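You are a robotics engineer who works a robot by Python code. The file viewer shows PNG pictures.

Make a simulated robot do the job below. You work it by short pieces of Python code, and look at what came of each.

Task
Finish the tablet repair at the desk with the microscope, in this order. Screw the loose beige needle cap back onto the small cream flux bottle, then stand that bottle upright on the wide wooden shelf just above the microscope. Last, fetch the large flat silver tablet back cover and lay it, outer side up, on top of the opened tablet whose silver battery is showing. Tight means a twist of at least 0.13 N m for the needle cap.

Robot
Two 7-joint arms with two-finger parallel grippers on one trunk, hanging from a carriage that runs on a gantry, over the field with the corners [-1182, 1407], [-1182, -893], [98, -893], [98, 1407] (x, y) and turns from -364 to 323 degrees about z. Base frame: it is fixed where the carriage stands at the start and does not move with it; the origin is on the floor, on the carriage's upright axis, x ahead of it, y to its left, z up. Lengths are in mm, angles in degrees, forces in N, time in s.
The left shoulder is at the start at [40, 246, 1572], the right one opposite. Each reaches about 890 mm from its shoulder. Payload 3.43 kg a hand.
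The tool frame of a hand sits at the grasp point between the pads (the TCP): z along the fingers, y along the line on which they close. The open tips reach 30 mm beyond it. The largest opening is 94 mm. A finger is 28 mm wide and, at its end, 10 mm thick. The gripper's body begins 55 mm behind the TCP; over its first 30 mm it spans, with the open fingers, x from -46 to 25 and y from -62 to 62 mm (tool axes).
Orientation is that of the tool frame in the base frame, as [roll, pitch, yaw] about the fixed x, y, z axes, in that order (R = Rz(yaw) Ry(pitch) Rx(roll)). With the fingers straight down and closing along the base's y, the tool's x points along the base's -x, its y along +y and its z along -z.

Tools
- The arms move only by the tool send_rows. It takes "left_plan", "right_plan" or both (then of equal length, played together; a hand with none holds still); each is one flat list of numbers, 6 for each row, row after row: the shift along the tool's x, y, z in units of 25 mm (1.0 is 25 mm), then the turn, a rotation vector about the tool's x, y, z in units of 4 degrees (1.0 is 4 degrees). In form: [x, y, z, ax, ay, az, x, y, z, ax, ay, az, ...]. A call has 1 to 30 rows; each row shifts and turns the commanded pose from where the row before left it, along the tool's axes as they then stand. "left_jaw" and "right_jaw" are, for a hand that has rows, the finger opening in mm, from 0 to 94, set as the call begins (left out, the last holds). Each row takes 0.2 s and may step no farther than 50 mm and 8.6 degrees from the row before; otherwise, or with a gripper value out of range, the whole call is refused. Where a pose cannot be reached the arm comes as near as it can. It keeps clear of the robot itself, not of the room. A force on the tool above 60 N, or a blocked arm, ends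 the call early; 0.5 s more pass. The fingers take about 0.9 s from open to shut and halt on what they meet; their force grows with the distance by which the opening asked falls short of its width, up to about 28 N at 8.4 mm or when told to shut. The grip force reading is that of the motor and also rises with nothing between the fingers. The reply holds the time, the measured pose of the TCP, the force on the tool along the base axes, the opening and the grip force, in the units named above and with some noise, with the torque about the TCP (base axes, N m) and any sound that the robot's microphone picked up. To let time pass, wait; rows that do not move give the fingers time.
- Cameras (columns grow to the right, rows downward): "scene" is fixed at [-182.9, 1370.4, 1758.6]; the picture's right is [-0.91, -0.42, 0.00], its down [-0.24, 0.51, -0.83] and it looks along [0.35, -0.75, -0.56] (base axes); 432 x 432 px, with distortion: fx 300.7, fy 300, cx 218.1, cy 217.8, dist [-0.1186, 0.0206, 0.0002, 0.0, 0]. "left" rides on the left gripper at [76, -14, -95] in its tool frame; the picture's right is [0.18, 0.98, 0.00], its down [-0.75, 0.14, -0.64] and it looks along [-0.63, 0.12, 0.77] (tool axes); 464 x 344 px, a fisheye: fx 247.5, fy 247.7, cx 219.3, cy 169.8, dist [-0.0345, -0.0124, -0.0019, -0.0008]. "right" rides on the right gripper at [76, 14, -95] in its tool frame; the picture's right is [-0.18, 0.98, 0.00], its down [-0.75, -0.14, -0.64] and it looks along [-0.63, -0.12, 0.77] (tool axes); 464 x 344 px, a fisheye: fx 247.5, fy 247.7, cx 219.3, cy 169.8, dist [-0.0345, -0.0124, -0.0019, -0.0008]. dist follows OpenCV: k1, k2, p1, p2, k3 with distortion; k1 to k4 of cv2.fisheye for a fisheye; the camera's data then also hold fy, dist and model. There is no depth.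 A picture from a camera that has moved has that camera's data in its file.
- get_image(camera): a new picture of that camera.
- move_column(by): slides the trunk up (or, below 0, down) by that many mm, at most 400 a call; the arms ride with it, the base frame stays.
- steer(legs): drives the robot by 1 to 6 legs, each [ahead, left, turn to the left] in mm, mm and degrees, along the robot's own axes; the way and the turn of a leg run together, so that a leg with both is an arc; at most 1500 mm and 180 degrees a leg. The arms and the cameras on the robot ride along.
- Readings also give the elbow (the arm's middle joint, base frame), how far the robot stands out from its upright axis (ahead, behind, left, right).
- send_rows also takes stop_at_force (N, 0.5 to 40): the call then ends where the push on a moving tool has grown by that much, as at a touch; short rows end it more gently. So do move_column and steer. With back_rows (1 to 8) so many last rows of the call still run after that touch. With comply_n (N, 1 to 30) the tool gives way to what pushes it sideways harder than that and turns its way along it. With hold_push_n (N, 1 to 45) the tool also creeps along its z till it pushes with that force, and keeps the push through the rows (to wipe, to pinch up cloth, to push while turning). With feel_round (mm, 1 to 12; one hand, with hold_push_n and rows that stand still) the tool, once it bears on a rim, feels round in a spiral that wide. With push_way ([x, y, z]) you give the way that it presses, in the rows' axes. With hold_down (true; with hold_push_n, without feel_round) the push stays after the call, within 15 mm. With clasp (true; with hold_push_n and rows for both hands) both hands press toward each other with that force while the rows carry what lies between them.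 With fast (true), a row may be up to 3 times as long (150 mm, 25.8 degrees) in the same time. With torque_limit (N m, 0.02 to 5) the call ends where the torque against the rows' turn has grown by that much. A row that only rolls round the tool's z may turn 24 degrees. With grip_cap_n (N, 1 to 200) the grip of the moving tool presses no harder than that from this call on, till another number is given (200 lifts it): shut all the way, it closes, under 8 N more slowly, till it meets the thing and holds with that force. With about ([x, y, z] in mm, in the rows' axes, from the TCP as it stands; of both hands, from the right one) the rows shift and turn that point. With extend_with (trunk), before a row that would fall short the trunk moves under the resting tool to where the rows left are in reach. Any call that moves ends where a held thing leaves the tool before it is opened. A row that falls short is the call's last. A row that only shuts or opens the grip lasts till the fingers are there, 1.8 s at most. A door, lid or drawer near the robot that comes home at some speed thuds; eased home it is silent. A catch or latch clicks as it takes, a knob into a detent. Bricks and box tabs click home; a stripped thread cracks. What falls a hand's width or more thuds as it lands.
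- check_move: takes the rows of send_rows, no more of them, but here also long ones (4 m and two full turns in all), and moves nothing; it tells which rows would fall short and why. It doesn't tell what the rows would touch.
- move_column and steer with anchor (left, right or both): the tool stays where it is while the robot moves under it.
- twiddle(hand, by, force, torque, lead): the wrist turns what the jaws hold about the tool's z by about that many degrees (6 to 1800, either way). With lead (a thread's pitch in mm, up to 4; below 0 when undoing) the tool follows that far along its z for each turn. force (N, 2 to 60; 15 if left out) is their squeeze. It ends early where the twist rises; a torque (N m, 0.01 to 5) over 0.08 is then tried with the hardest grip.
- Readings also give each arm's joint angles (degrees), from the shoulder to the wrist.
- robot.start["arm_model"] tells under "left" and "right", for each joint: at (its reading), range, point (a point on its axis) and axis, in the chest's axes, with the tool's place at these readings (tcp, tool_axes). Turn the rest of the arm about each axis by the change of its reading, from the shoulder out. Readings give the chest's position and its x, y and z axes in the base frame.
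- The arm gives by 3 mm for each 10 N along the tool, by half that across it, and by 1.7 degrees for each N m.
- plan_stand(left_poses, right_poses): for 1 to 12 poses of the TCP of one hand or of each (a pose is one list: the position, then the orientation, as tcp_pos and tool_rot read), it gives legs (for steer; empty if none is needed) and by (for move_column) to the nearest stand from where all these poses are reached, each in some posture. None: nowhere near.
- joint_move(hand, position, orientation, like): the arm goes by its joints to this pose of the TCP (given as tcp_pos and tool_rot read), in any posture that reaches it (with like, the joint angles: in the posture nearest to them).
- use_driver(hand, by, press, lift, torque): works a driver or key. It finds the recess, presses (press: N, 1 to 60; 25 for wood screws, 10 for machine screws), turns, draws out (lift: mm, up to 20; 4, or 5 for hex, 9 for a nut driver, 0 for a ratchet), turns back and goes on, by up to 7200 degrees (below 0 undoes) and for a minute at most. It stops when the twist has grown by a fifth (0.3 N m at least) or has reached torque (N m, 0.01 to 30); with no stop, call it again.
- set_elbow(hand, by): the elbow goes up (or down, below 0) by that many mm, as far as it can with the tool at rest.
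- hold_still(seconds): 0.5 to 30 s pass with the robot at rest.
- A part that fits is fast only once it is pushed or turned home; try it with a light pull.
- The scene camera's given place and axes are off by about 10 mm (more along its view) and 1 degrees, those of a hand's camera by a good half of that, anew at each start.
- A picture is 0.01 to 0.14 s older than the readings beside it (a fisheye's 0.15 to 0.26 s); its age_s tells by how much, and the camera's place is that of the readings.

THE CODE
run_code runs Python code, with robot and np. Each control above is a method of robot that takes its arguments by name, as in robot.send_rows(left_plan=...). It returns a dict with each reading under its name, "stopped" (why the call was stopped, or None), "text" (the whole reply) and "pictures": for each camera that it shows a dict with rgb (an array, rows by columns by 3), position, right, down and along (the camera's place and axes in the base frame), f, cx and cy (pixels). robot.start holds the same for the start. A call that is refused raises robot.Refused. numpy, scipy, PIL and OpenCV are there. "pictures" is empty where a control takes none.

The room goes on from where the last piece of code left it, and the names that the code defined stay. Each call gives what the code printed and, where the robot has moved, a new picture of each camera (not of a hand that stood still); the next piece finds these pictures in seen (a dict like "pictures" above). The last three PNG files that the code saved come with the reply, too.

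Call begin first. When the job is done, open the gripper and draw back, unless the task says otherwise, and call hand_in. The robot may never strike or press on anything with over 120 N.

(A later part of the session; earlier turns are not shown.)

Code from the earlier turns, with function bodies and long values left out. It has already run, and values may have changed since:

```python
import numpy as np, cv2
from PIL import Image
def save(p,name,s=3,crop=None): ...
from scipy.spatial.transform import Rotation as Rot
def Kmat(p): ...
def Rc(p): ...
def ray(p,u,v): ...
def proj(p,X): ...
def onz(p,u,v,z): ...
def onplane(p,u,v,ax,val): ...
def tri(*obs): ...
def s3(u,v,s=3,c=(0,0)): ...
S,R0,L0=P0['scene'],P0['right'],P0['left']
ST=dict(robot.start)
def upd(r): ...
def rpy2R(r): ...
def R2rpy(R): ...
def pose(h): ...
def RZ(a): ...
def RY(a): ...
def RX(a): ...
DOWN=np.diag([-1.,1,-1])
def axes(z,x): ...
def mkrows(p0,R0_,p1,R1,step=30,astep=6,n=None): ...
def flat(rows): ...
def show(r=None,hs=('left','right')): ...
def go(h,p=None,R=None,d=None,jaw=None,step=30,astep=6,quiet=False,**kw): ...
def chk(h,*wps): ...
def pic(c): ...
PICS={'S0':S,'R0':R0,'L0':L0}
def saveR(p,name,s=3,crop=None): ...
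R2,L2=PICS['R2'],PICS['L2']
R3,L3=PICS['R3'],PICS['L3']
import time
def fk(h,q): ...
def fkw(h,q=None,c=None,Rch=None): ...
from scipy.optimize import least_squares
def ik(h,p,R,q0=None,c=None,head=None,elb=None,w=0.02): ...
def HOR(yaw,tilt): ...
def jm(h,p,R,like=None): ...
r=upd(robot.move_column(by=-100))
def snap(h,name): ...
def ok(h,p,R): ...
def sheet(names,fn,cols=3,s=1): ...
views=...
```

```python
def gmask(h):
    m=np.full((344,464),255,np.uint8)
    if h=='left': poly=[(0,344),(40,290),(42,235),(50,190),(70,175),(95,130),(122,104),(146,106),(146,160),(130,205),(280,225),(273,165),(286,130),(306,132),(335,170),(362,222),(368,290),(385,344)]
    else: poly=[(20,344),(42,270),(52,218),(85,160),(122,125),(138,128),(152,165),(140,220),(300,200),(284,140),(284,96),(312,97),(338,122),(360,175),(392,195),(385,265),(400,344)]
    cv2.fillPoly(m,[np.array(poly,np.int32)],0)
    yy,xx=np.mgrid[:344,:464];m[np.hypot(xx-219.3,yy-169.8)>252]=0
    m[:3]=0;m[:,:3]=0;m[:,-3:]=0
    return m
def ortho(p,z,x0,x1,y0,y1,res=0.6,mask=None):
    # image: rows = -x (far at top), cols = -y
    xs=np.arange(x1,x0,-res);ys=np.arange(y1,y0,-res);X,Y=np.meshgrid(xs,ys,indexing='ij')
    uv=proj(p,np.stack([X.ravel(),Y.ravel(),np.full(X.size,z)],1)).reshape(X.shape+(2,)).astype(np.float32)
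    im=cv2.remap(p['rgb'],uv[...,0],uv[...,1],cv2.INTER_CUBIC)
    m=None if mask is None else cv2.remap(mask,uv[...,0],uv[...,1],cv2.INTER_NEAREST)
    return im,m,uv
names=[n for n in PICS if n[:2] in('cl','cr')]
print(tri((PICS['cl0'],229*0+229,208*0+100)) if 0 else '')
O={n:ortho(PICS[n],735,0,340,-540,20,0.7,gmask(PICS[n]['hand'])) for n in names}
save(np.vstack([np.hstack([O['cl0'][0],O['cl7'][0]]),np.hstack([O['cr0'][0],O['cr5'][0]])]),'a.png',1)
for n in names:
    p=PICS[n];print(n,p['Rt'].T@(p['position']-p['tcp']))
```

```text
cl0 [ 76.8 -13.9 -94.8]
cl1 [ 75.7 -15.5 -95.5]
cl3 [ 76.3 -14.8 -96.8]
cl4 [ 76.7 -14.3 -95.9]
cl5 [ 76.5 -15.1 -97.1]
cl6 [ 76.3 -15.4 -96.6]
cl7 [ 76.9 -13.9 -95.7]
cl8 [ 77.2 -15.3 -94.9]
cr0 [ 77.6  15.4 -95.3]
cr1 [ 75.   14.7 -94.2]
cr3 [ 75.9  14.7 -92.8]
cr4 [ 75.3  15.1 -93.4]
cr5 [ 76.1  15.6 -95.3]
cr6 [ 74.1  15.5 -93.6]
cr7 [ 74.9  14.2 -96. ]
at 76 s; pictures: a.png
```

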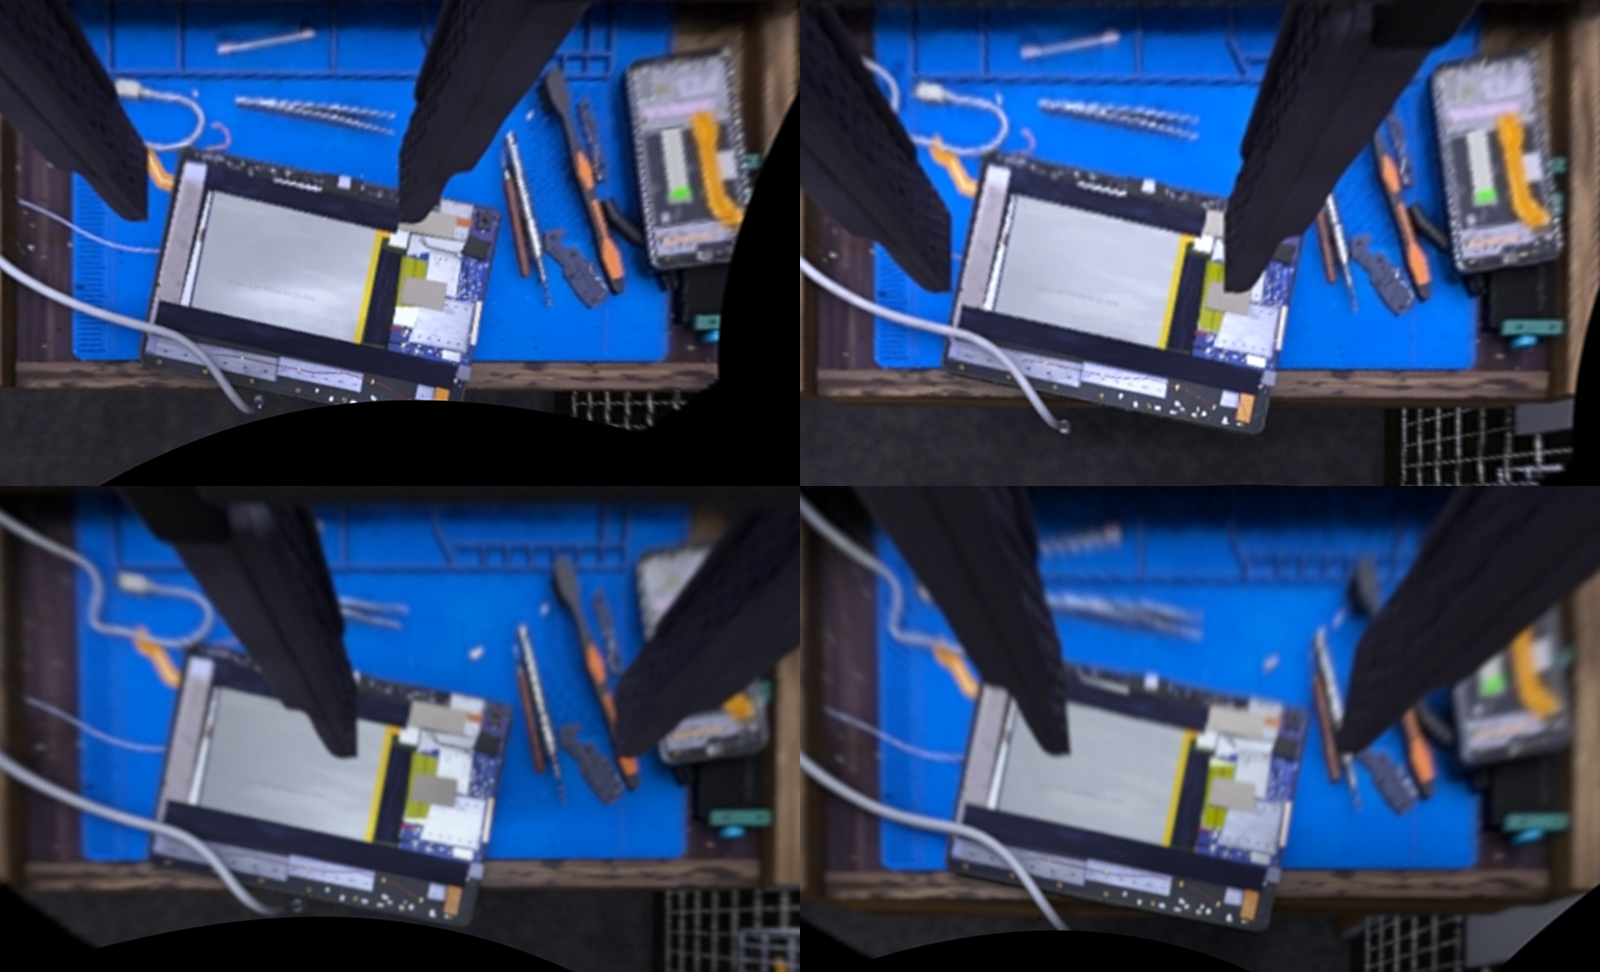

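```python
def gray(n):
    g=cv2.cvtColor(O[n][0],cv2.COLOR_RGB2LAB).astype(np.float32)
    return cv2.GaussianBlur(g,(0,0),2.0 if n[1]=='l' else 1.2)
G={n:gray(n) for n in names}
tracks=[]
hw=15;sr=22
used=[]
for ref in ['cl7','cl0','cr0','cl3','cr7']:
    mk=cv2.erode(O[ref][1],np.ones((2*hw+5,2*hw+5),np.uint8));mk[:hw+sr+1]=0;mk[-hw-sr-1:]=0;mk[:,:hw+sr+1]=0;mk[:,-hw-sr-1:]=0
    for c in used: cv2.circle(mk,c,14,0,-1)
    cs=cv2.goodFeaturesToTrack(G[ref][...,0],120,0.03,14,mask=mk,blockSize=9)
    if cs is None: continue
    for c in cs[:,0].astype(int):
        x,y=c;T=G[ref][y-hw:y+hw+1,x-hw:x+hw+1];ob={ref:O[ref][2][y,x].astype(float)}
        for n in names:
            if n==ref: continue
            W=G[n][y-hw-sr:y+hw+sr+1,x-hw-sr:x+hw+sr+1]
            m=cv2.matchTemplate(W,T,cv2.TM_CCOEFF_NORMED);_,mx,_,(a,b)=cv2.minMaxLoc(m)
            if mx<0.92 or a in(0,2*sr) or b in(0,2*sr): continue
            xx,yy=x-sr+a,y-sr+b
            if O[n][1][yy-hw:yy+hw+1,xx-hw:xx+hw+1].min()==0: continue
            da=0.5*(m[b,a-1]-m[b,a+1])/(m[b,a-1]-2*mx+m[b,a+1]);db=0.5*(m[b-1,a]-m[b+1,a])/(m[b-1,a]-2*mx+m[b+1,a])
            uv=O[n][2];ob[n]=np.array([cv2.getRectSubPix(np.ascontiguousarray(uv[...,k]),(1,1),(float(xx+da),float(yy+db)))[0,0] for k in (0,1)],float)
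        if len(ob)>=5: tracks.append(ob);used.append((int(x),int(y)))
print(len(tracks),{n:sum(n in t for t in tracks) for n in names})
def corr(p,x):
    q=dict(p);R=Rc(p);q['position']=p['position']+R@x[:3];R2_=R@Rot.from_rotvec(np.radians(x[3:6])).as_matrix()
    q['right'],q['down'],q['along']=R2_.T;return q
NOM={}
for h in ('left','right'):
    ps=[PICS[n] for n in names if PICS[n]['hand']==h]
    NOM[h]=(np.mean([p['Rt'].T@(p['position']-p['tcp']) for p in ps],0),Rot.from_matrix([p['Rt'].T@Rc(p) for p in ps]).mean().as_matrix())
def fromtcp(p):
    q=dict(p);t,R=NOM[p['hand']];q['position']=p['tcp']+p['Rt']@t;q['right'],q['down'],q['along']=(p['Rt']@R).T;return q
from scipy.sparse import lil_matrix
def BA(base,sp=0.5,sr_=0.1):
    X0=np.array([tri(*[(base[n],*t[n]) for n in t])[0] for t in tracks]);nv=len(names)
    idx={n:[i for i,t in enumerate(tracks) if n in t] for n in names};UV={n:np.array([tracks[i][n] for i in idx[n]]) for n in names}
    def f(x):
        X=x[12+6*nv:].reshape(-1,3);e=[]
        for j,n in enumerate(names):
            c=x[:6] if n[1]=='l' else x[6:12]
            e.append((proj(corr(base[n],c+x[12+6*j:18+6*j]),X[idx[n]])-UV[n]).ravel()/0.35)
        e.append((x[12:12+6*nv].reshape(-1,6)/np.array([sp]*3+[sr_]*3)).ravel());e.append(x[:12]/np.array(([5]*3+[.6]*3)*2))
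        return np.concatenate(e)
    x0=np.r_[np.zeros(12+6*nv),X0.ravel()];m=len(f(x0));Sp=lil_matrix((m,len(x0)),dtype=int);r=0
    for j,n in enumerate(names):
        for i in idx[n]:
            Sp[r:r+2,:12]=1;Sp[r:r+2,12+6*j:18+6*j]=1;Sp[r:r+2,12+6*nv+3*i:15+6*nv+3*i]=1;r+=2
    nr=r
    for k in range(6*nv): Sp[r,12+k]=1;r+=1
    for k in range(12): Sp[r,k]=1;r+=1
    s=least_squares(f,x0,jac_sparsity=Sp,loss='soft_l1',x_scale='jac',max_nfev=60,tr_options=dict(atol=1e-10,btol=1e-10))
    print('cost',s.cost,'med px',np.median(abs(s.fun[:nr]))*.35,'view sd',s.x[12:12+6*nv].reshape(-1,6).std(0).round(2).tolist());print(s.x[:12].round(2).tolist())
    return s
t0=time.time()
s1=BA({n:PICS[n] for n in names});s2=BA({n:fromtcp(PICS[n]) for n in names});print(time.time()-t0)
```

```text
261 {'cl0': 195, 'cl1': 94, 'cl3': 141, 'cl4': 173, 'cl5': 181, 'cl6': 164, 'cl7': 190, 'cl8': 72, 'cr0': 174, 'cr1': 115, 'cr3': 145, 'cr4': 131, 'cr5': 139, 'cr6': 53, 'cr7': 182}
cost 1712.3217409283093 med px 0.10757933593791336 view sd [0.56, 0.63, 0.74, 0.04, 0.05, 0.05]
[2.25, -1.07, -7.56, 0.31, 0.54, 0.05, 5.68, 3.13, -0.7, 0.68, -0.05, 0.11]
cost 1713.737304992452 med px 0.10670578799033592 view sd [0.42, 0.68, 0.53, 0.04, 0.08, 0.07]
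[1.4, -1.4, -8.21, 0.27, 0.61, -0.0, 4.41, 2.71, -1.14, 0.63, 0.05, 0.09]
7.257250785827637
at 76 s; pictures: none, as the robot has not moved
```

```python
CAL={'left':s2.x[:6],'right':s2.x[6:12]};CAL1={'left':s1.x[:6],'right':s1.x[6:12]}
def cal(p,h=None):
    if 'tcp' in p: return corr(fromtcp(p),CAL[p['hand']])
    return corr(p,CAL1[h])
def toolcam(p):
    q=dict(p);q['tcp']=np.zeros(3);q['Rt']=np.eye(3);return cal(q)
def draw(p,pts,fn,s=3,crop=None,lines=None,rot=False):
    im=p['rgb'];c=(0,0)
    if crop: im=im[crop[1]:crop[3],crop[0]:crop[2]];c=crop[:2]
    im=cv2.resize(np.ascontiguousarray(im),None,fx=s,fy=s,interpolation=cv2.INTER_CUBIC)
    T=lambda X:((np.atleast_2d(proj(p,X))-c+.5)*s-.5)
    if pts is not None and len(pts):
        for u in T(pts): cv2.circle(im,(int(round(u[0])),int(round(u[1]))),3,(255,0,0),-1)
    for L in lines or []:
        cv2.polylines(im,[np.round(T(L)*16).astype(np.int32)],False,(0,255,0),1,cv2.LINE_AA,4)
    if rot: im=im[::-1,::-1]
    if fn: Image.fromarray(np.ascontiguousarray(im)).save(fn)
    return im
pts=[[x,y,z] for y in(-47,47) for x,z in[(0,30),(5,30),(-5,30),(14,0),(-14,0),(0,0),(14,-20),(-14,-20)]]
draw(toolcam(PICS['cl3']),pts,'a.png',4,(40,80,400,260));draw(toolcam(PICS['cr3']),pts,'b.png',4,(40,80,400,260))
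for n in('cl3','cr3'): print(toolcam(PICS[n])['position'])
X=s2.x[12+6*len(names):].reshape(-1,3)
tb=X[(X[:,0]>60)&(X[:,0]<190)&(X[:,1]<-110)&(X[:,1]>-300)];print(np.percentile(tb[:,2],[5,25,50,75,95]))
mt=X[(X[:,0]>230)&(X[:,1]<-110)&(X[:,1]>-400)];print(np.percentile(mt[:,2],[5,25,50,75,95]))
```

```text
[  83.   -14.6 -101.3]
[ 73.4  19.1 -97. ]
[727.9 728.1 728.4 728.9 732.2]
[720.4 722.1 723.6 726.9 731.7]
at 76 s; pictures: a.png, b.png
```

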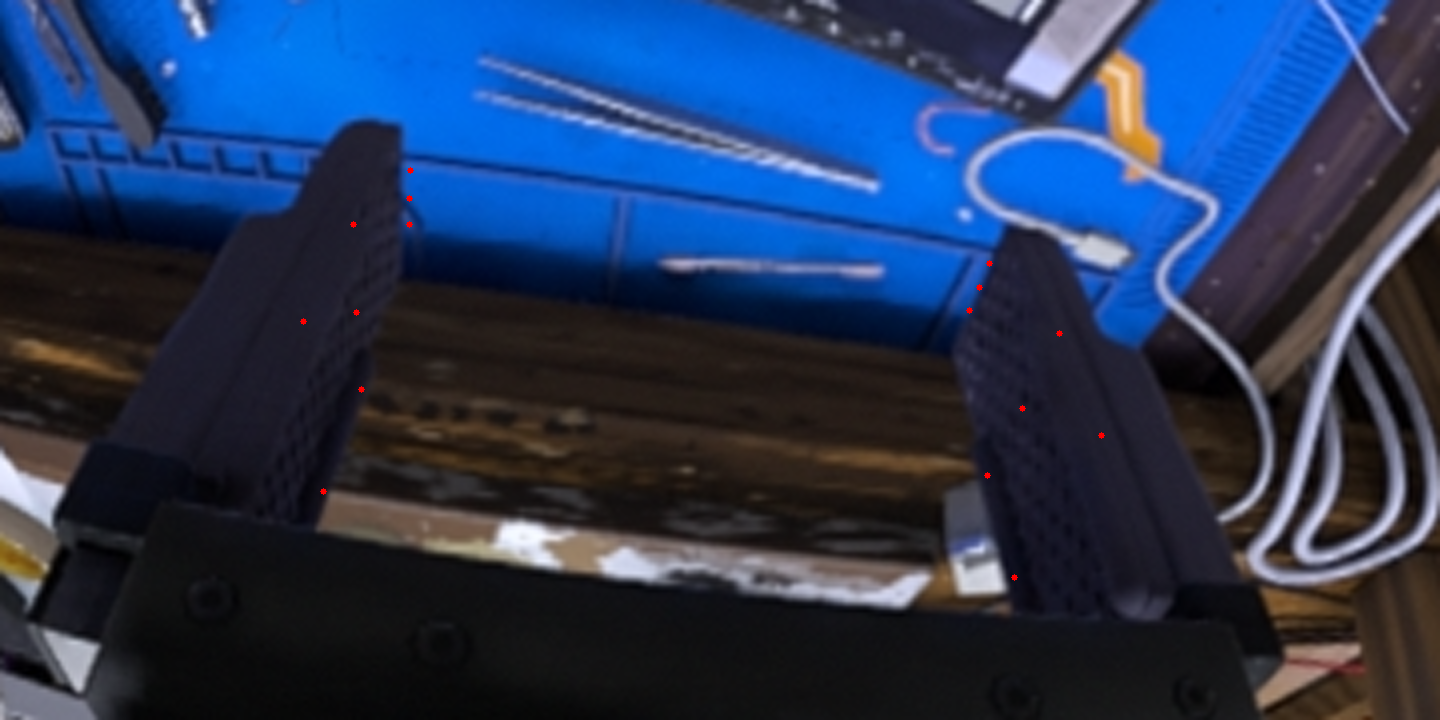

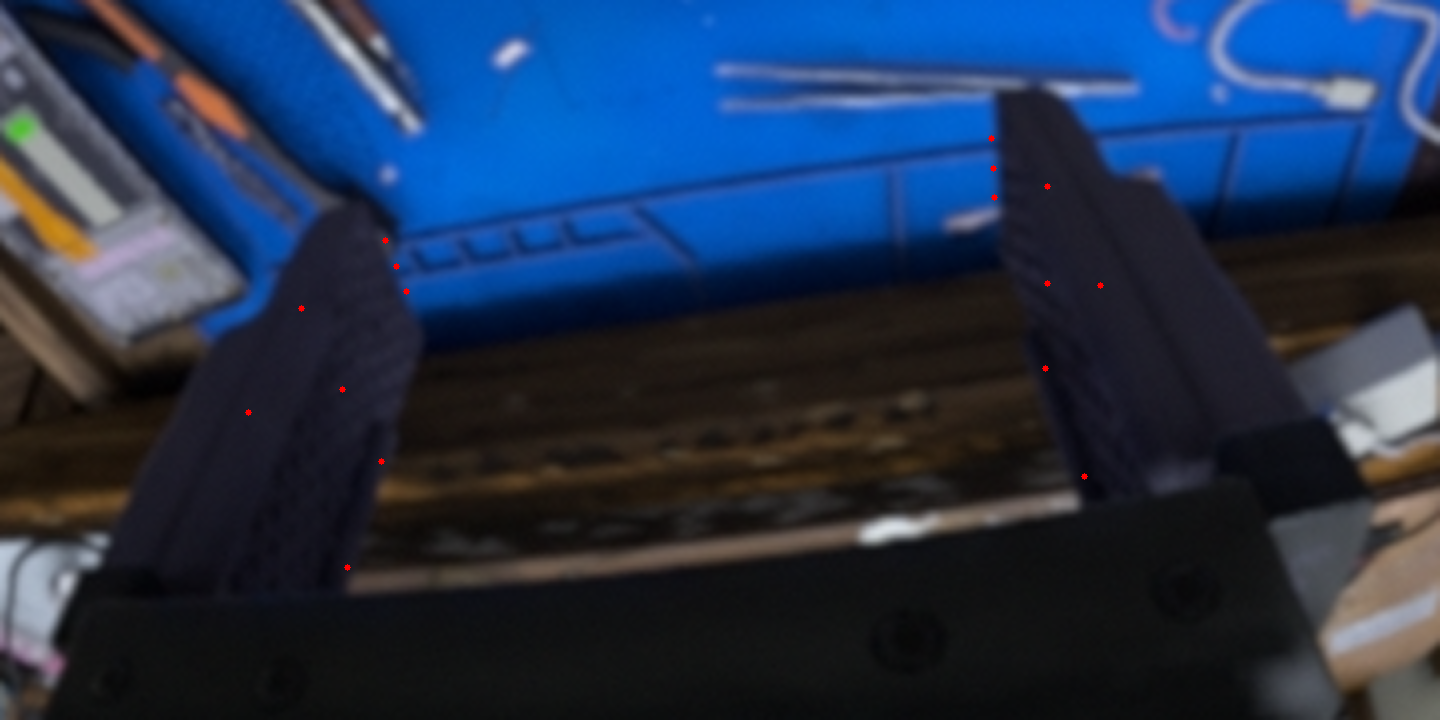

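```python
for n,obs in (('cl3',[((402,124),-47),((1003,228),47),((953,350),47)]),('cr3',[((997,92),47),((362,200),-47),((421,335),-47)])):
    c=toolcam(PICS[n])
    for (u,v),y in obs: print(n,onplane(c,*s3(u,v,4,(40,80)),2,30),onplane(c,*s3(u,v,4,(40,80)),1,y))
cR0,cR2,cL2,cR3,cL3,cL0=cal(R0,'right'),cal(R2,'right'),cal(L2,'left'),cal(R3,'right'),cal(L3,'left'),cal(L0,'left')
print('cap',tri((cR2,*s3(243,272,10,(240,35))),(cL2,*s3(292,342,10,(90,35))),(cR0,*s3(1106,378))))
print('needle tip',tri((cR2,*s3(808,247)),(cL2,*s3(338,265)),(cR0,*s3(1150,432))))
print('bottle top',tri((cR2,*s3(755,560,10,(240,35))),(cL2,*s3(622,592,10,(90,35))),(cR0,*s3(1277,468))))
print('white spot',tri((cR2,*s3(992,160)),(cL2,*s3(543,153)),(cR0,*s3(1276,350))))
print('eye R',tri((cR3,*s3(798,373)),(cL3,*s3(428,386))))
print('screens box bottom corner',tri((cR3,*s3(790,598)),(cL3,*s3(625,603))))
print('ports bottom corner',tri((cR3,*s3(590,614)),(cL3,*s3(458,590))))
print('ring',tri((cR3,*s3(760,128)),(cL3,*s3(567,130)),(cL2,*s3(470,373))))
```

```text
cl3 [ 12.9 -48.6  30. ] [ 16.2 -47.   23.9]
cl3 [11.9 47.  30. ] [11.9 47.  30. ]
cl3 [-13.8  47.1  30. ] [-13.6  47.   29.7]
cr3 [12.4 48.2 30. ] [15.  47.  24.6]
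cr3 [ 12.8 -48.   30. ] [ 13.7 -47.   28.2]
cr3 [-14.1 -47.9  30. ] [-13.  -47.   28.4]
cap (array([ 374.6, -369.3,  817.7]), array([0.4, 0.4, 0.4]))
needle tip (array([ 376.4, -369.5,  864.9]), array([0.6, 1.3, 1.5]))
bottle top (array([ 398.2, -282.2,  879.8]), array([0.8, 0.7, 1. ]))
white spot (array([ 373.6, -227.9,  806.7]), array([2. , 1.3, 1.2]))
eye R (array([ 388.5, -316.3, 1177.9]), array([0.9, 0.9]))
screens box bottom corner (array([ 631.1, -268.3, 1272.7]), array([0.6, 0.6]))
ports bottom corner (array([ 626.2, -443.1, 1270.5]), array([0., 0.]))
ring (array([ 432.2, -281.4,  921.9]), array([2.6, 2.4, 4.4]))
at 76 s; pictures: none, as the robot has not moved
```

```python
def jplan(h,p,R,q0,n=6,pr=True,**kw):
    q,e,pts=ik(h,np.array(p,float),R,q0=q0,**kw);qs=np.array(ST[h+'_joint angles'])
    if pr:
        print('goal',q,round(e,2))
        for t in np.linspace(0,1,n):
            pts,tc,Rr=fkw(h,qs+(q-qs)*t);print(' elb',pts[3],'wr',pts[5],'tcp',tc,R2rpy(Rr))
    return q
go('right',d=[30,-40,60])
pR=[200,-450,960];RR=RZ(30)@RY(-15)@DOWN
qR=jplan('right',pR,RR,[20,15,-20,90,0,-90,0])
pL=[250,-240,860];RL=HOR(-18,12)
qL=jplan('left',pL,RL,[0,0,-40,80,10,-5,0])
```

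```text
t 77.0 stopped: None
  right [127.7, -339.7, 960.3] [-167.8, 0.2, -164.7] F [1.0, -0.9, -0.5] M [0.02, 0.0, -0.05] w 93.9 ff 0.1 
     q [88.0, 32.8, -117.2, 111.2, -74.9, -17.2, 153.6] elb [69.8, -533.2, 1350.1]
  base [-273.9, -129.3, 0.1] chest [-270.8, -128.9, 1374.4]
goal [   8.   -11.3   24.8  107.9   -6.7 -101.8  -48.3] 0.02
 elb [  68.4 -535.2 1349.6] wr [ 116.6 -300.6 1146.3] tcp [ 127.5 -338.8  960.5] [-167.9    0.1 -164.7]
 elb [  75.9 -484.2 1275.3] wr [ 105.2 -164.8 1200.7] tcp [ 169.9  -93.  1037.1] [-178.6   30.5 -129.3]
 elb [  54.8 -437.4 1200.3] wr [ 116.8 -113.9 1292.5] tcp [ 231.1    4.7 1197.9] [-156.3   57.1 -106.3]
 elb [   7.1 -396.  1132. ] wr [ 170.5 -171.5 1348.3] tcp [ 328.7  -94.2 1277. ] [-138.3   59.8 -108.1]
 elb [ -64.7 -358.4 1077.9] wr [ 215.8 -313.3 1296.8] tcp [ 354.8 -295.2 1168.5] [-154.8   41.8 -137.4]
 elb [-156.2 -321.5 1046.8] wr [ 157.4 -474.6 1143.5] tcp [ 200. -450.  960.] [-180.   15. -150.]
goal [  4.  -14.5 -36.9  57.8  22.    9.9  -1.1] 0.01
 elb [-281.2  102.  1038.3] wr [  69.3   61.4 1108.4] tcp [129.9  39.1 929.7] [180.   19.9 159.8]
 elb [-260.7   84.  1037.1] wr [  90.6   11.2 1057.5] tcp [182.9 -11.9 893. ] [178.1  30.  162.2]
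 elb [-240.5   66.1 1038.2] wr [ 100.6  -43.  1011.3] tcp [222.5 -68.6 867.8] [176.9  40.9 163.5]
 elb [-220.6   48.5 1041.4] wr [ 99.7 -96.4 969.9] tcp [ 247.5 -127.8  854.7] [176.6  52.6 163.7]
 elb [-201.4   31.1 1046.6] wr [  89.7 -144.2  932.8] tcp [ 256.8 -186.2  852.7] [177.3  65.  162.9]
 elb [-183.1   14.1 1053.7] wr [  73.2 -182.6  899.5] tcp [ 250. -240.  860.] [-180.   78.  162.]
at 77 s; pictures: scene, right
```

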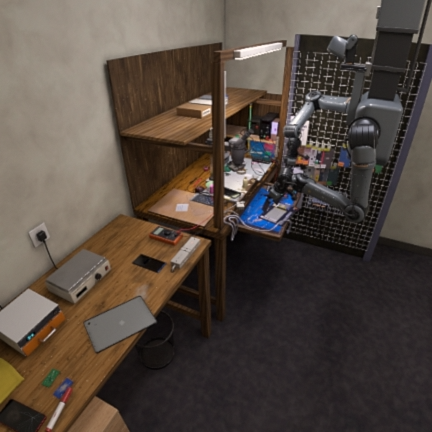

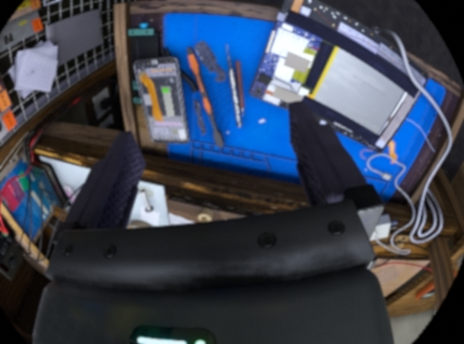

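```python
go('right',[190,-420,940],RZ(20)@RY(-15)@DOWN)
r=upd(robot.set_elbow(hand='right',by=-300));show(r,('right',))
```

```text
t 78.2 stopped: None
  right [189.8, -420.5, 939.0] [-180.0, 14.9, -160.3] F [-0.5, -0.3, 0.2] M [0.0, 0.04, 0.03] w 93.9 ff 0.1 
     q [87.7, 56.1, -120.2, 107.7, -45.9, -17.4, 116.0] elb [-16.8, -640.7, 1344.2]
  base [-273.9, -129.3, 0.1] chest [-270.7, -128.5, 1369.0]
t 80.8 stopped: None
  right [189.7, -420.7, 938.8] [-180.0, 14.9, -160.4] F [1.0, -0.5, 0.1] M [0.01, 0.0, -0.02] w 93.9 ff 0.2 
     q [22.6, 44.5, -27.6, 101.7, -83.6, -42.3, 94.2] elb [-108.6, -599.7, 1149.7]
  base [-273.9, -129.3, 0.1] chest [-270.7, -129.4, 1371.2]
at 81 s; pictures: scene, right
```

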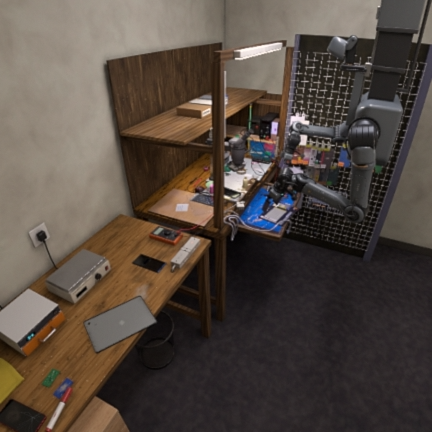

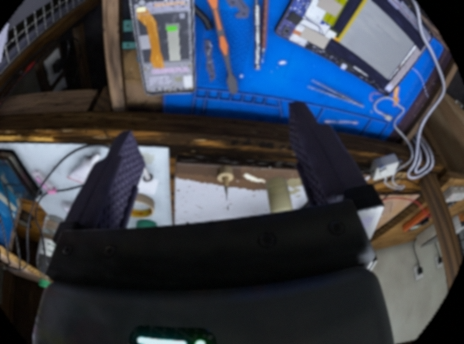

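```python
snap('right','r7')
go('right',[210,-430,940],RZ(10)@RY(-55)@DOWN)
r=upd(robot.set_elbow(hand='right',by=-300));show(r,('right',))
qR=jplan('right',[230,-450,920],RZ(30)@RY(-15)@DOWN,[20,0,-10,90,0,-90,0])
```

```text
t 83.4 stopped: None
  right [210.2, -430.3, 941.5] [179.7, 55.0, -170.0] F [-0.3, -0.1, 0.9] M [0.0, 0.0, 0.07] w 93.9 ff 0.1 
     q [-10.6, 51.6, -24.1, 112.7, -0.9, -30.9, 49.9] elb [-242.4, -632.8, 1148.8]
  base [-273.9, -129.3, 0.1] chest [-270.9, -129.2, 1370.8]
t 85.6 stopped: None
  right [210.4, -430.5, 939.1] [179.7, 55.0, -169.9] F [-0.2, 0.4, -0.1] M [0.0, 0.0, -0.01] w 93.9 ff 0.1 
     q [-13.4, -2.3, 22.0, 111.3, -37.5, -39.9, 9.0] elb [-282.9, -372.9, 1039.3]
  base [-273.9, -129.3, 0.1] chest [-270.8, -129.5, 1370.7]
goal [ 11.4 -10.1  27.2  97.7 -17.4 -95.2 -39.3] 0.02
 elb [-281.3 -373.9 1034.3] wr [  57.8 -458.4 1049. ] tcp [ 210.9 -430.3  940.1] [ 179.7   55.  -170. ]
 elb [-252.2 -365.2 1031.4] wr [  85. -464. 1057.] tcp [ 223.6 -451.5  927.7] [-172.1   46.6 -164. ]
 elb [-223.  -356.5 1031.2] wr [ 111.5 -468.6 1066.4] tcp [ 230.6 -464.5  918.4] [-169.3   37.5 -160.8]
 elb [-194.  -347.9 1033.7] wr [ 137.5 -472.  1077.3] tcp [ 233.1 -468.5  913.2] [-170.2   28.8 -158.1]
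 elb [-165.3 -339.2 1038.9] wr [ 162.8 -474.  1089.7] tcp [ 232.6 -463.4  913.3] [-173.9   21.  -154.7]
 elb [-137.3 -330.6 1046.8] wr [ 187.4 -474.6 1103.5] tcp [ 230. -450.  920.] [-180.   15. -150.]
at 86 s; pictures: scene, right
```

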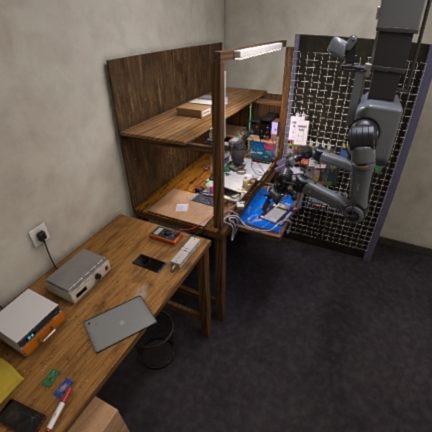

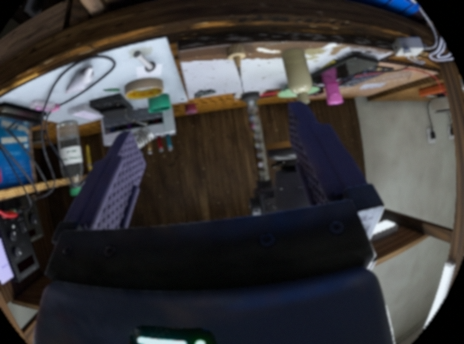

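```python
snap('right','r8')
qR=jplan('right',[270,-440,900],RZ(55)@RY(-25)@DOWN,[15,0,10,90,-10,-80,-40],pr=False);print(qR)
jm('right',[270,-440,900],RZ(55)@RY(-25)@DOWN,qR)
if ok('left',pL,RL): go('left',pL,RL)
snap('left','l9');snap('right','r9')
save(PICS['l9']['rgb'][::-1,::-1],'a.png',3);save(PICS['r9']['rgb'][::-1,::-1],'b.png',3)
```

```text
[ 23.9 -14.6  44.1  83.6 -24.3 -94.  -69.4]
t 88.2 stopped: None
  right [269.7, -440.8, 900.9] [-179.8, 25.0, -124.6] F [0.0, 0.4, 0.4] M [-0.02, 0.01, -0.01] w 93.9 ff 0.1 
     q [24.3, -14.3, 45.2, 82.9, -28.8, -93.8, -66.2] elb [-78.9, -312.7, 1075.4]
  base [-273.9, -129.3, 0.1] chest [-270.7, -129.3, 1371.3]
t 91.8 stopped: None
  left [250.1, -237.9, 860.7] [180.0, 78.4, 162.0] F [-0.1, 0.2, 0.5] M [0.0, 0.02, -0.01] w 94.2 ff 0.1 
     q [10.2, -8.5, -53.6, 56.2, 34.5, 3.7, 14.6] elb [-155.7, 42.2, 1048.2]
  base [-273.8, -129.3, 0.1] chest [-270.7, -129.1, 1371.4]
at 93 s; pictures: scene, right, left, a.png, b.png
```

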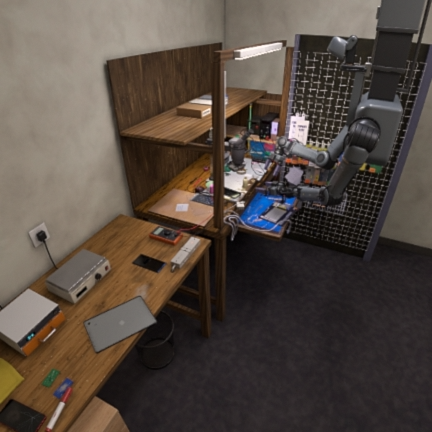

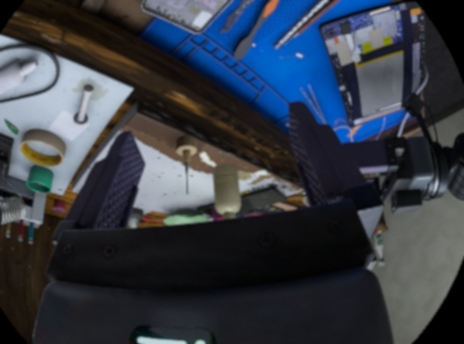

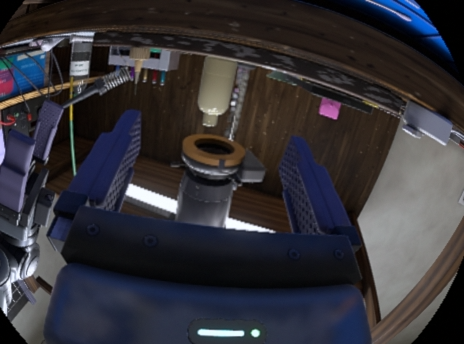

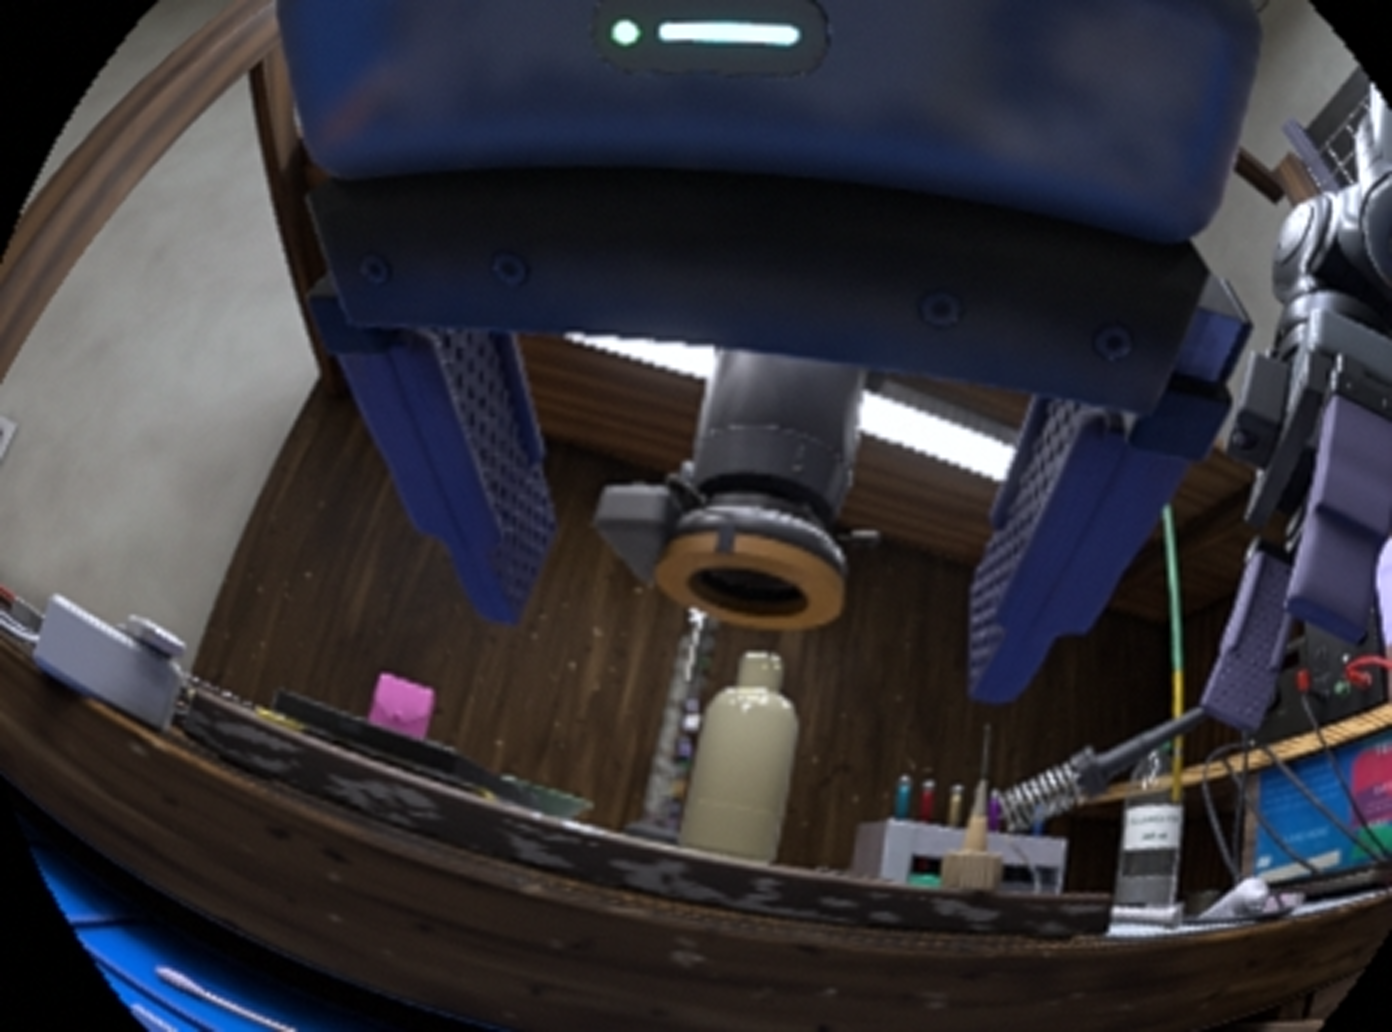

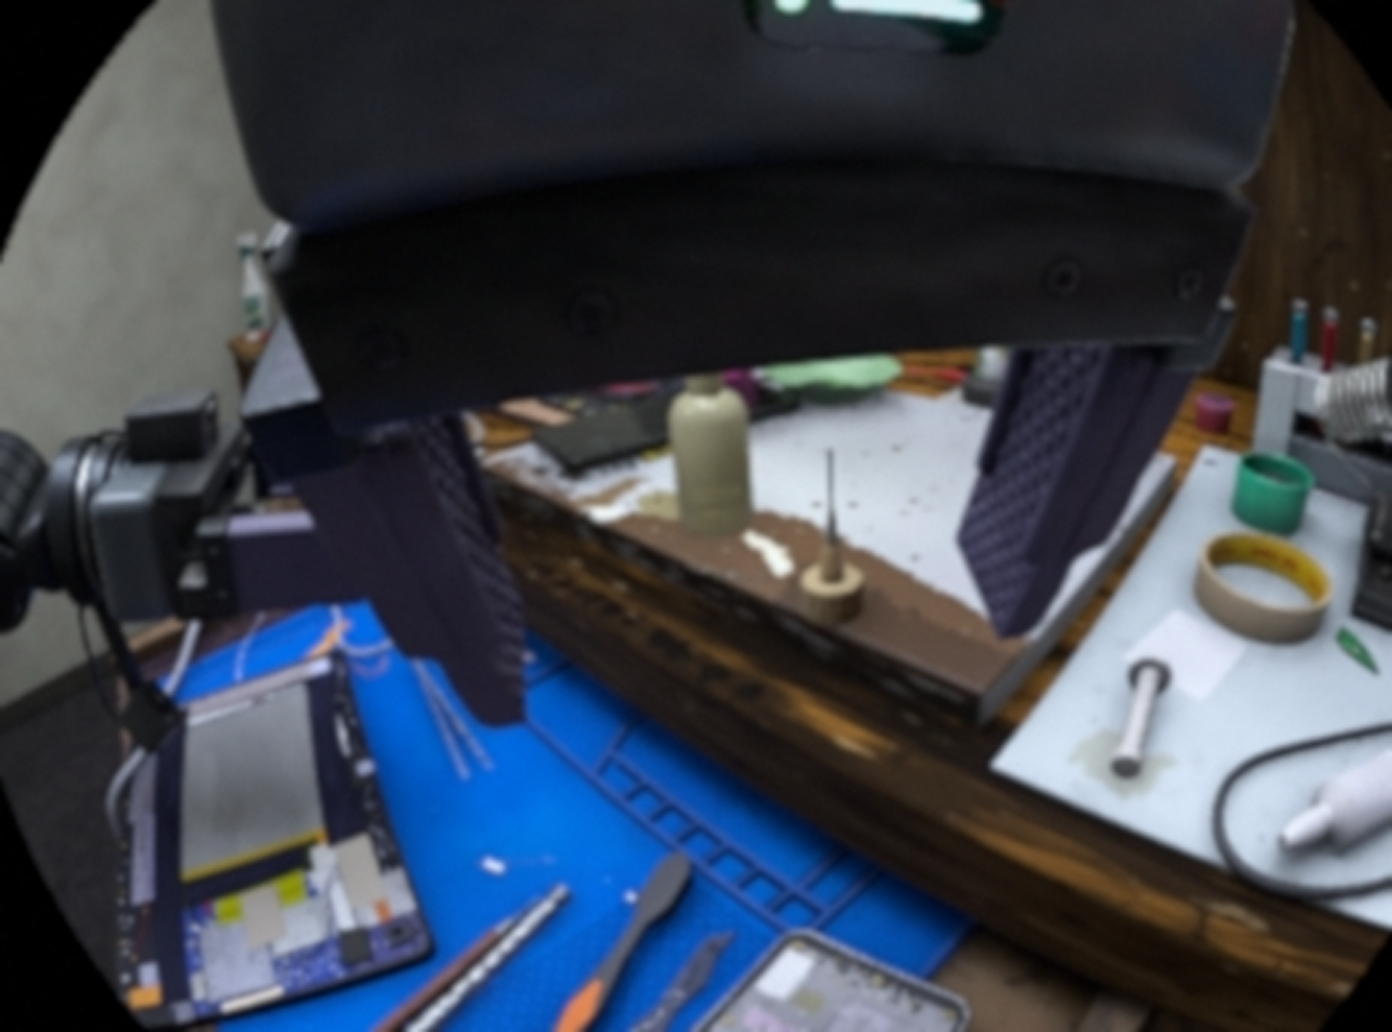

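```python
def planeview(c,o,ex,ey,rx,ry,s=8,grid=10,fn=None,gain=1.0,lab=True):
    # pixel (i,j): o+ex*a+ey*b, a in rx left->right, b in ry bottom->top
    a=np.arange(rx[0],rx[1],1/s);b=np.arange(ry[1],ry[0],-1/s);A,B=np.meshgrid(a,b)
    X=np.array(o,float)+A[...,None]*np.array(ex,float)+B[...,None]*np.array(ey,float)
    uv=proj(c,X.reshape(-1,3)).reshape(A.shape+(2,)).astype(np.float32)
    im=cv2.remap(c['rgb'],uv[...,0],uv[...,1],cv2.INTER_CUBIC)
    if gain!=1: im=(255*(im/255.)**(1/gain)).astype(np.uint8)
    if grid:
        ov=im.copy()
        for g in np.arange(np.ceil(rx[0]/grid)*grid,rx[1],grid):
            x=int(round((g-rx[0])*s));cv2.line(ov,(x,0),(x,im.shape[0]),(0,255,0),1)
        for g in np.arange(np.ceil(ry[0]/grid)*grid,ry[1],grid):
            y=int(round((ry[1]-g)*s));cv2.line(ov,(0,y),(im.shape[1],y),(0,255,0),1)
        im=cv2.addWeighted(im,0.7,ov,0.3,0)
        if lab:
            for g in np.arange(np.ceil(rx[0]/grid)*grid,rx[1],grid): cv2.putText(im,'%d'%g,(int((g-rx[0])*s)+2,12),0,0.4,(255,255,0),1)
            for g in np.arange(np.ceil(ry[0]/grid)*grid,ry[1],grid): cv2.putText(im,'%d'%g,(2,int((ry[1]-g)*s)-2),0,0.4,(255,255,0),1)
    if fn: Image.fromarray(im).save(fn)
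    return im
def side(n,xy,zr,w=30,s=8,**k):
    c=cal(PICS[n]) if isinstance(n,str) else n
    d=np.r_[np.array(xy)-c['position'][:2],0];d/=np.linalg.norm(d);ex=np.cross(d,[0,0,1.])
    print('view dir',d.round(3).tolist(),'right',ex.round(3).tolist(),'cam',c['position'])
    return planeview(c,[xy[0],xy[1],0],ex,[0,0,1],(-w,w),zr,s,**k)
def put(ims,fn): Image.fromarray(np.hstack(ims)).save(fn)
put([side(n,(398,-282),(795,895)) for n in ('l9','r8','r9')],'a.png')
put([side(n,(374.6,-369.3),(795,875),20,11) for n in ('l9','r8','r9')],'b.png')
```

```text
view dir [0.97, -0.243, 0.0] right [-0.243, -0.97, 0.0] cam [ 135.2 -216.1  799.5]
view dir [0.899, 0.437, 0.0] right [0.437, -0.899, 0.0] cam [  87.7 -432.9  934.8]
view dir [0.657, 0.754, 0.0] right [0.754, -0.657, 0.0] cam [ 192.4 -517.9  957.7]
view dir [0.842, -0.539, 0.0] right [-0.539, -0.842, 0.0] cam [ 135.2 -216.1  799.5]
view dir [0.976, 0.216, 0.0] right [0.216, -0.976, 0.0] cam [  87.7 -432.9  934.8]
view dir [0.775, 0.632, 0.0] right [0.632, -0.775, 0.0] cam [ 192.4 -517.9  957.7]
at 93 s; pictures: a.png, b.png
```

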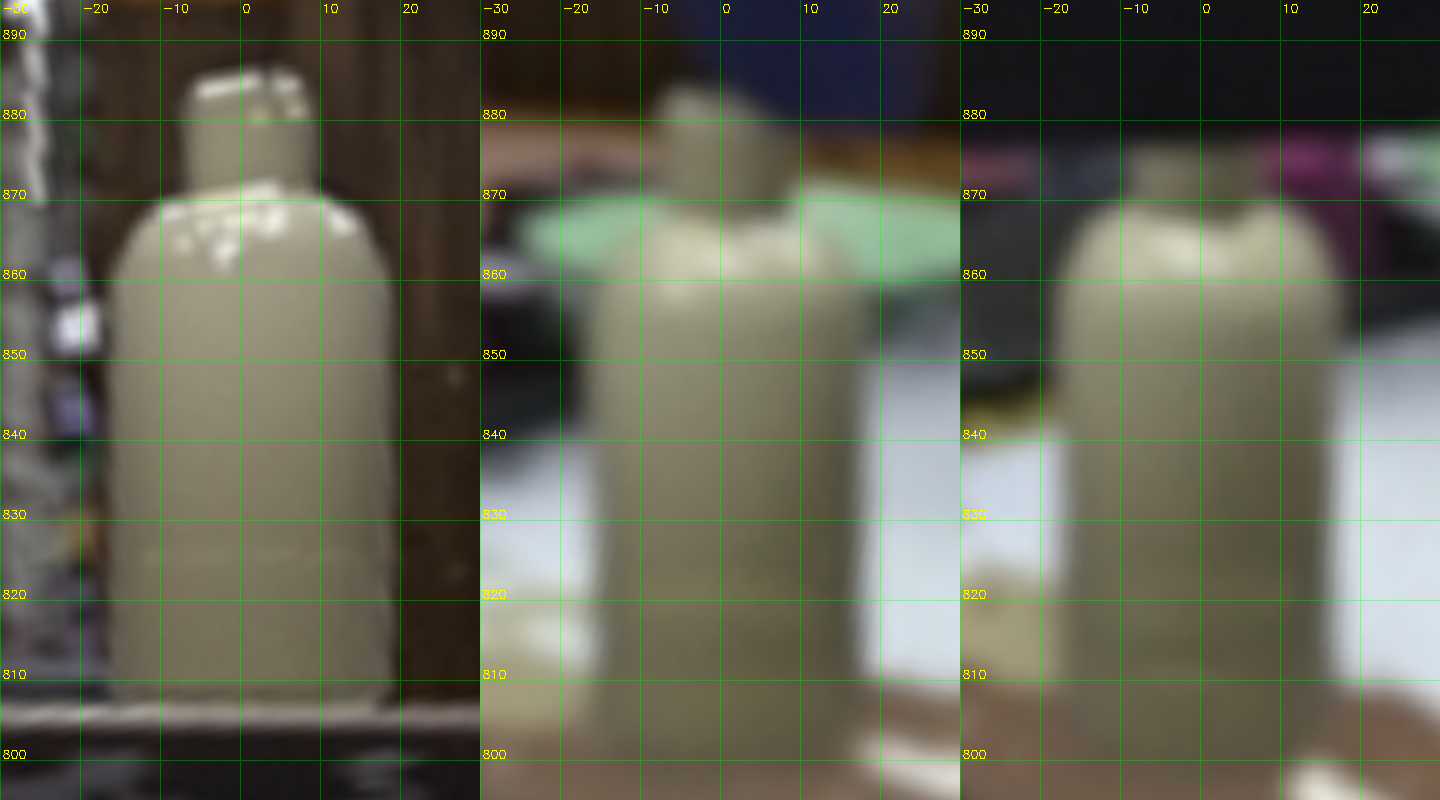

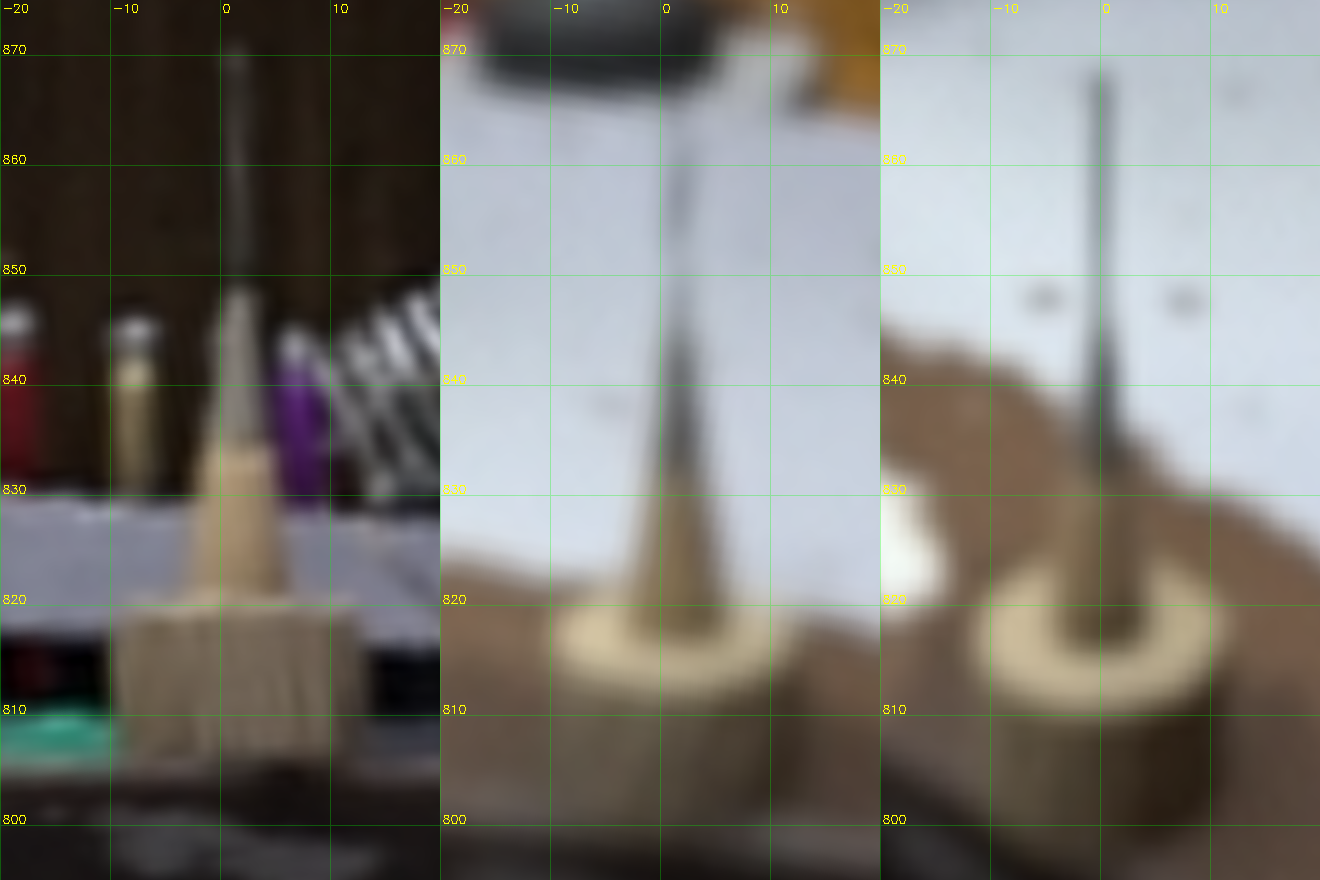

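```python
go('right',d=[-20,-50,30],quiet=True)
B0=np.array([397.3,-283,838.5]);RL=HOR(-18,12)
pG=B0-RL[:,2]*12
print(pG,ok('left',pG,RL))
go('left',pG-RL[:,2]*70,RL,jaw=62)
go('left',pG-RL[:,2]*25,RL,stop_at_force=5)
snap('left','l10');snap('right','r10')
put([side(n,B0[:2],(795,895),45,6) for n in ('l10','r10')],'a.png')
```

```text
NOT OK [ 386.1 -279.4  841. ] left hand would fall short: row 3, 4 (row 3: the arm would meet the robot's body; short by 36.0 mm and 0.0 degrees; the last pose is in reach with the trunk moved by -150.0 mm; with extend_with the robot looks for a place from which the rows are in reach)
[ 386.1 -279.4  841. ] False
t 96.4 stopped: None
  left [321.6, -258.4, 854.6] [-179.5, 78.0, 162.4] F [-0.5, -0.5, -0.6] M [0.0, 0.0, 0.0] w 62.0 ff 0.1 
     q [39.2, -16.7, -116.6, 20.4, 39.2, -27.8, 84.6] elb [-41.6, -7.0, 1117.9]
  base [-273.8, -129.3, 0.1] chest [-270.7, -129.2, 1370.9]
t 96.8 stopped: None
  left [321.7, -258.5, 854.6] [-179.8, 77.8, 162.2] F [0.1, 0.7, 0.4] M [0.01, 0.0, 0.01] w 62.0 ff 0.0 
     q [39.2, -16.6, -116.5, 20.6, 39.1, -27.9, 84.5] elb [-42.6, -4.4, 1118.2]
  base [-273.8, -129.3, 0.1] chest [-270.7, -129.3, 1370.9]
view dir [0.972, -0.236, 0.0] right [-0.236, -0.972, 0.0] cam [ 206.2 -236.7  794.8]
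view dir [0.621, 0.784, 0.0] right [0.784, -0.621, 0.0] cam [ 172.3 -567.3  986.1]
at 98 s; pictures: scene, right, left, a.png
```

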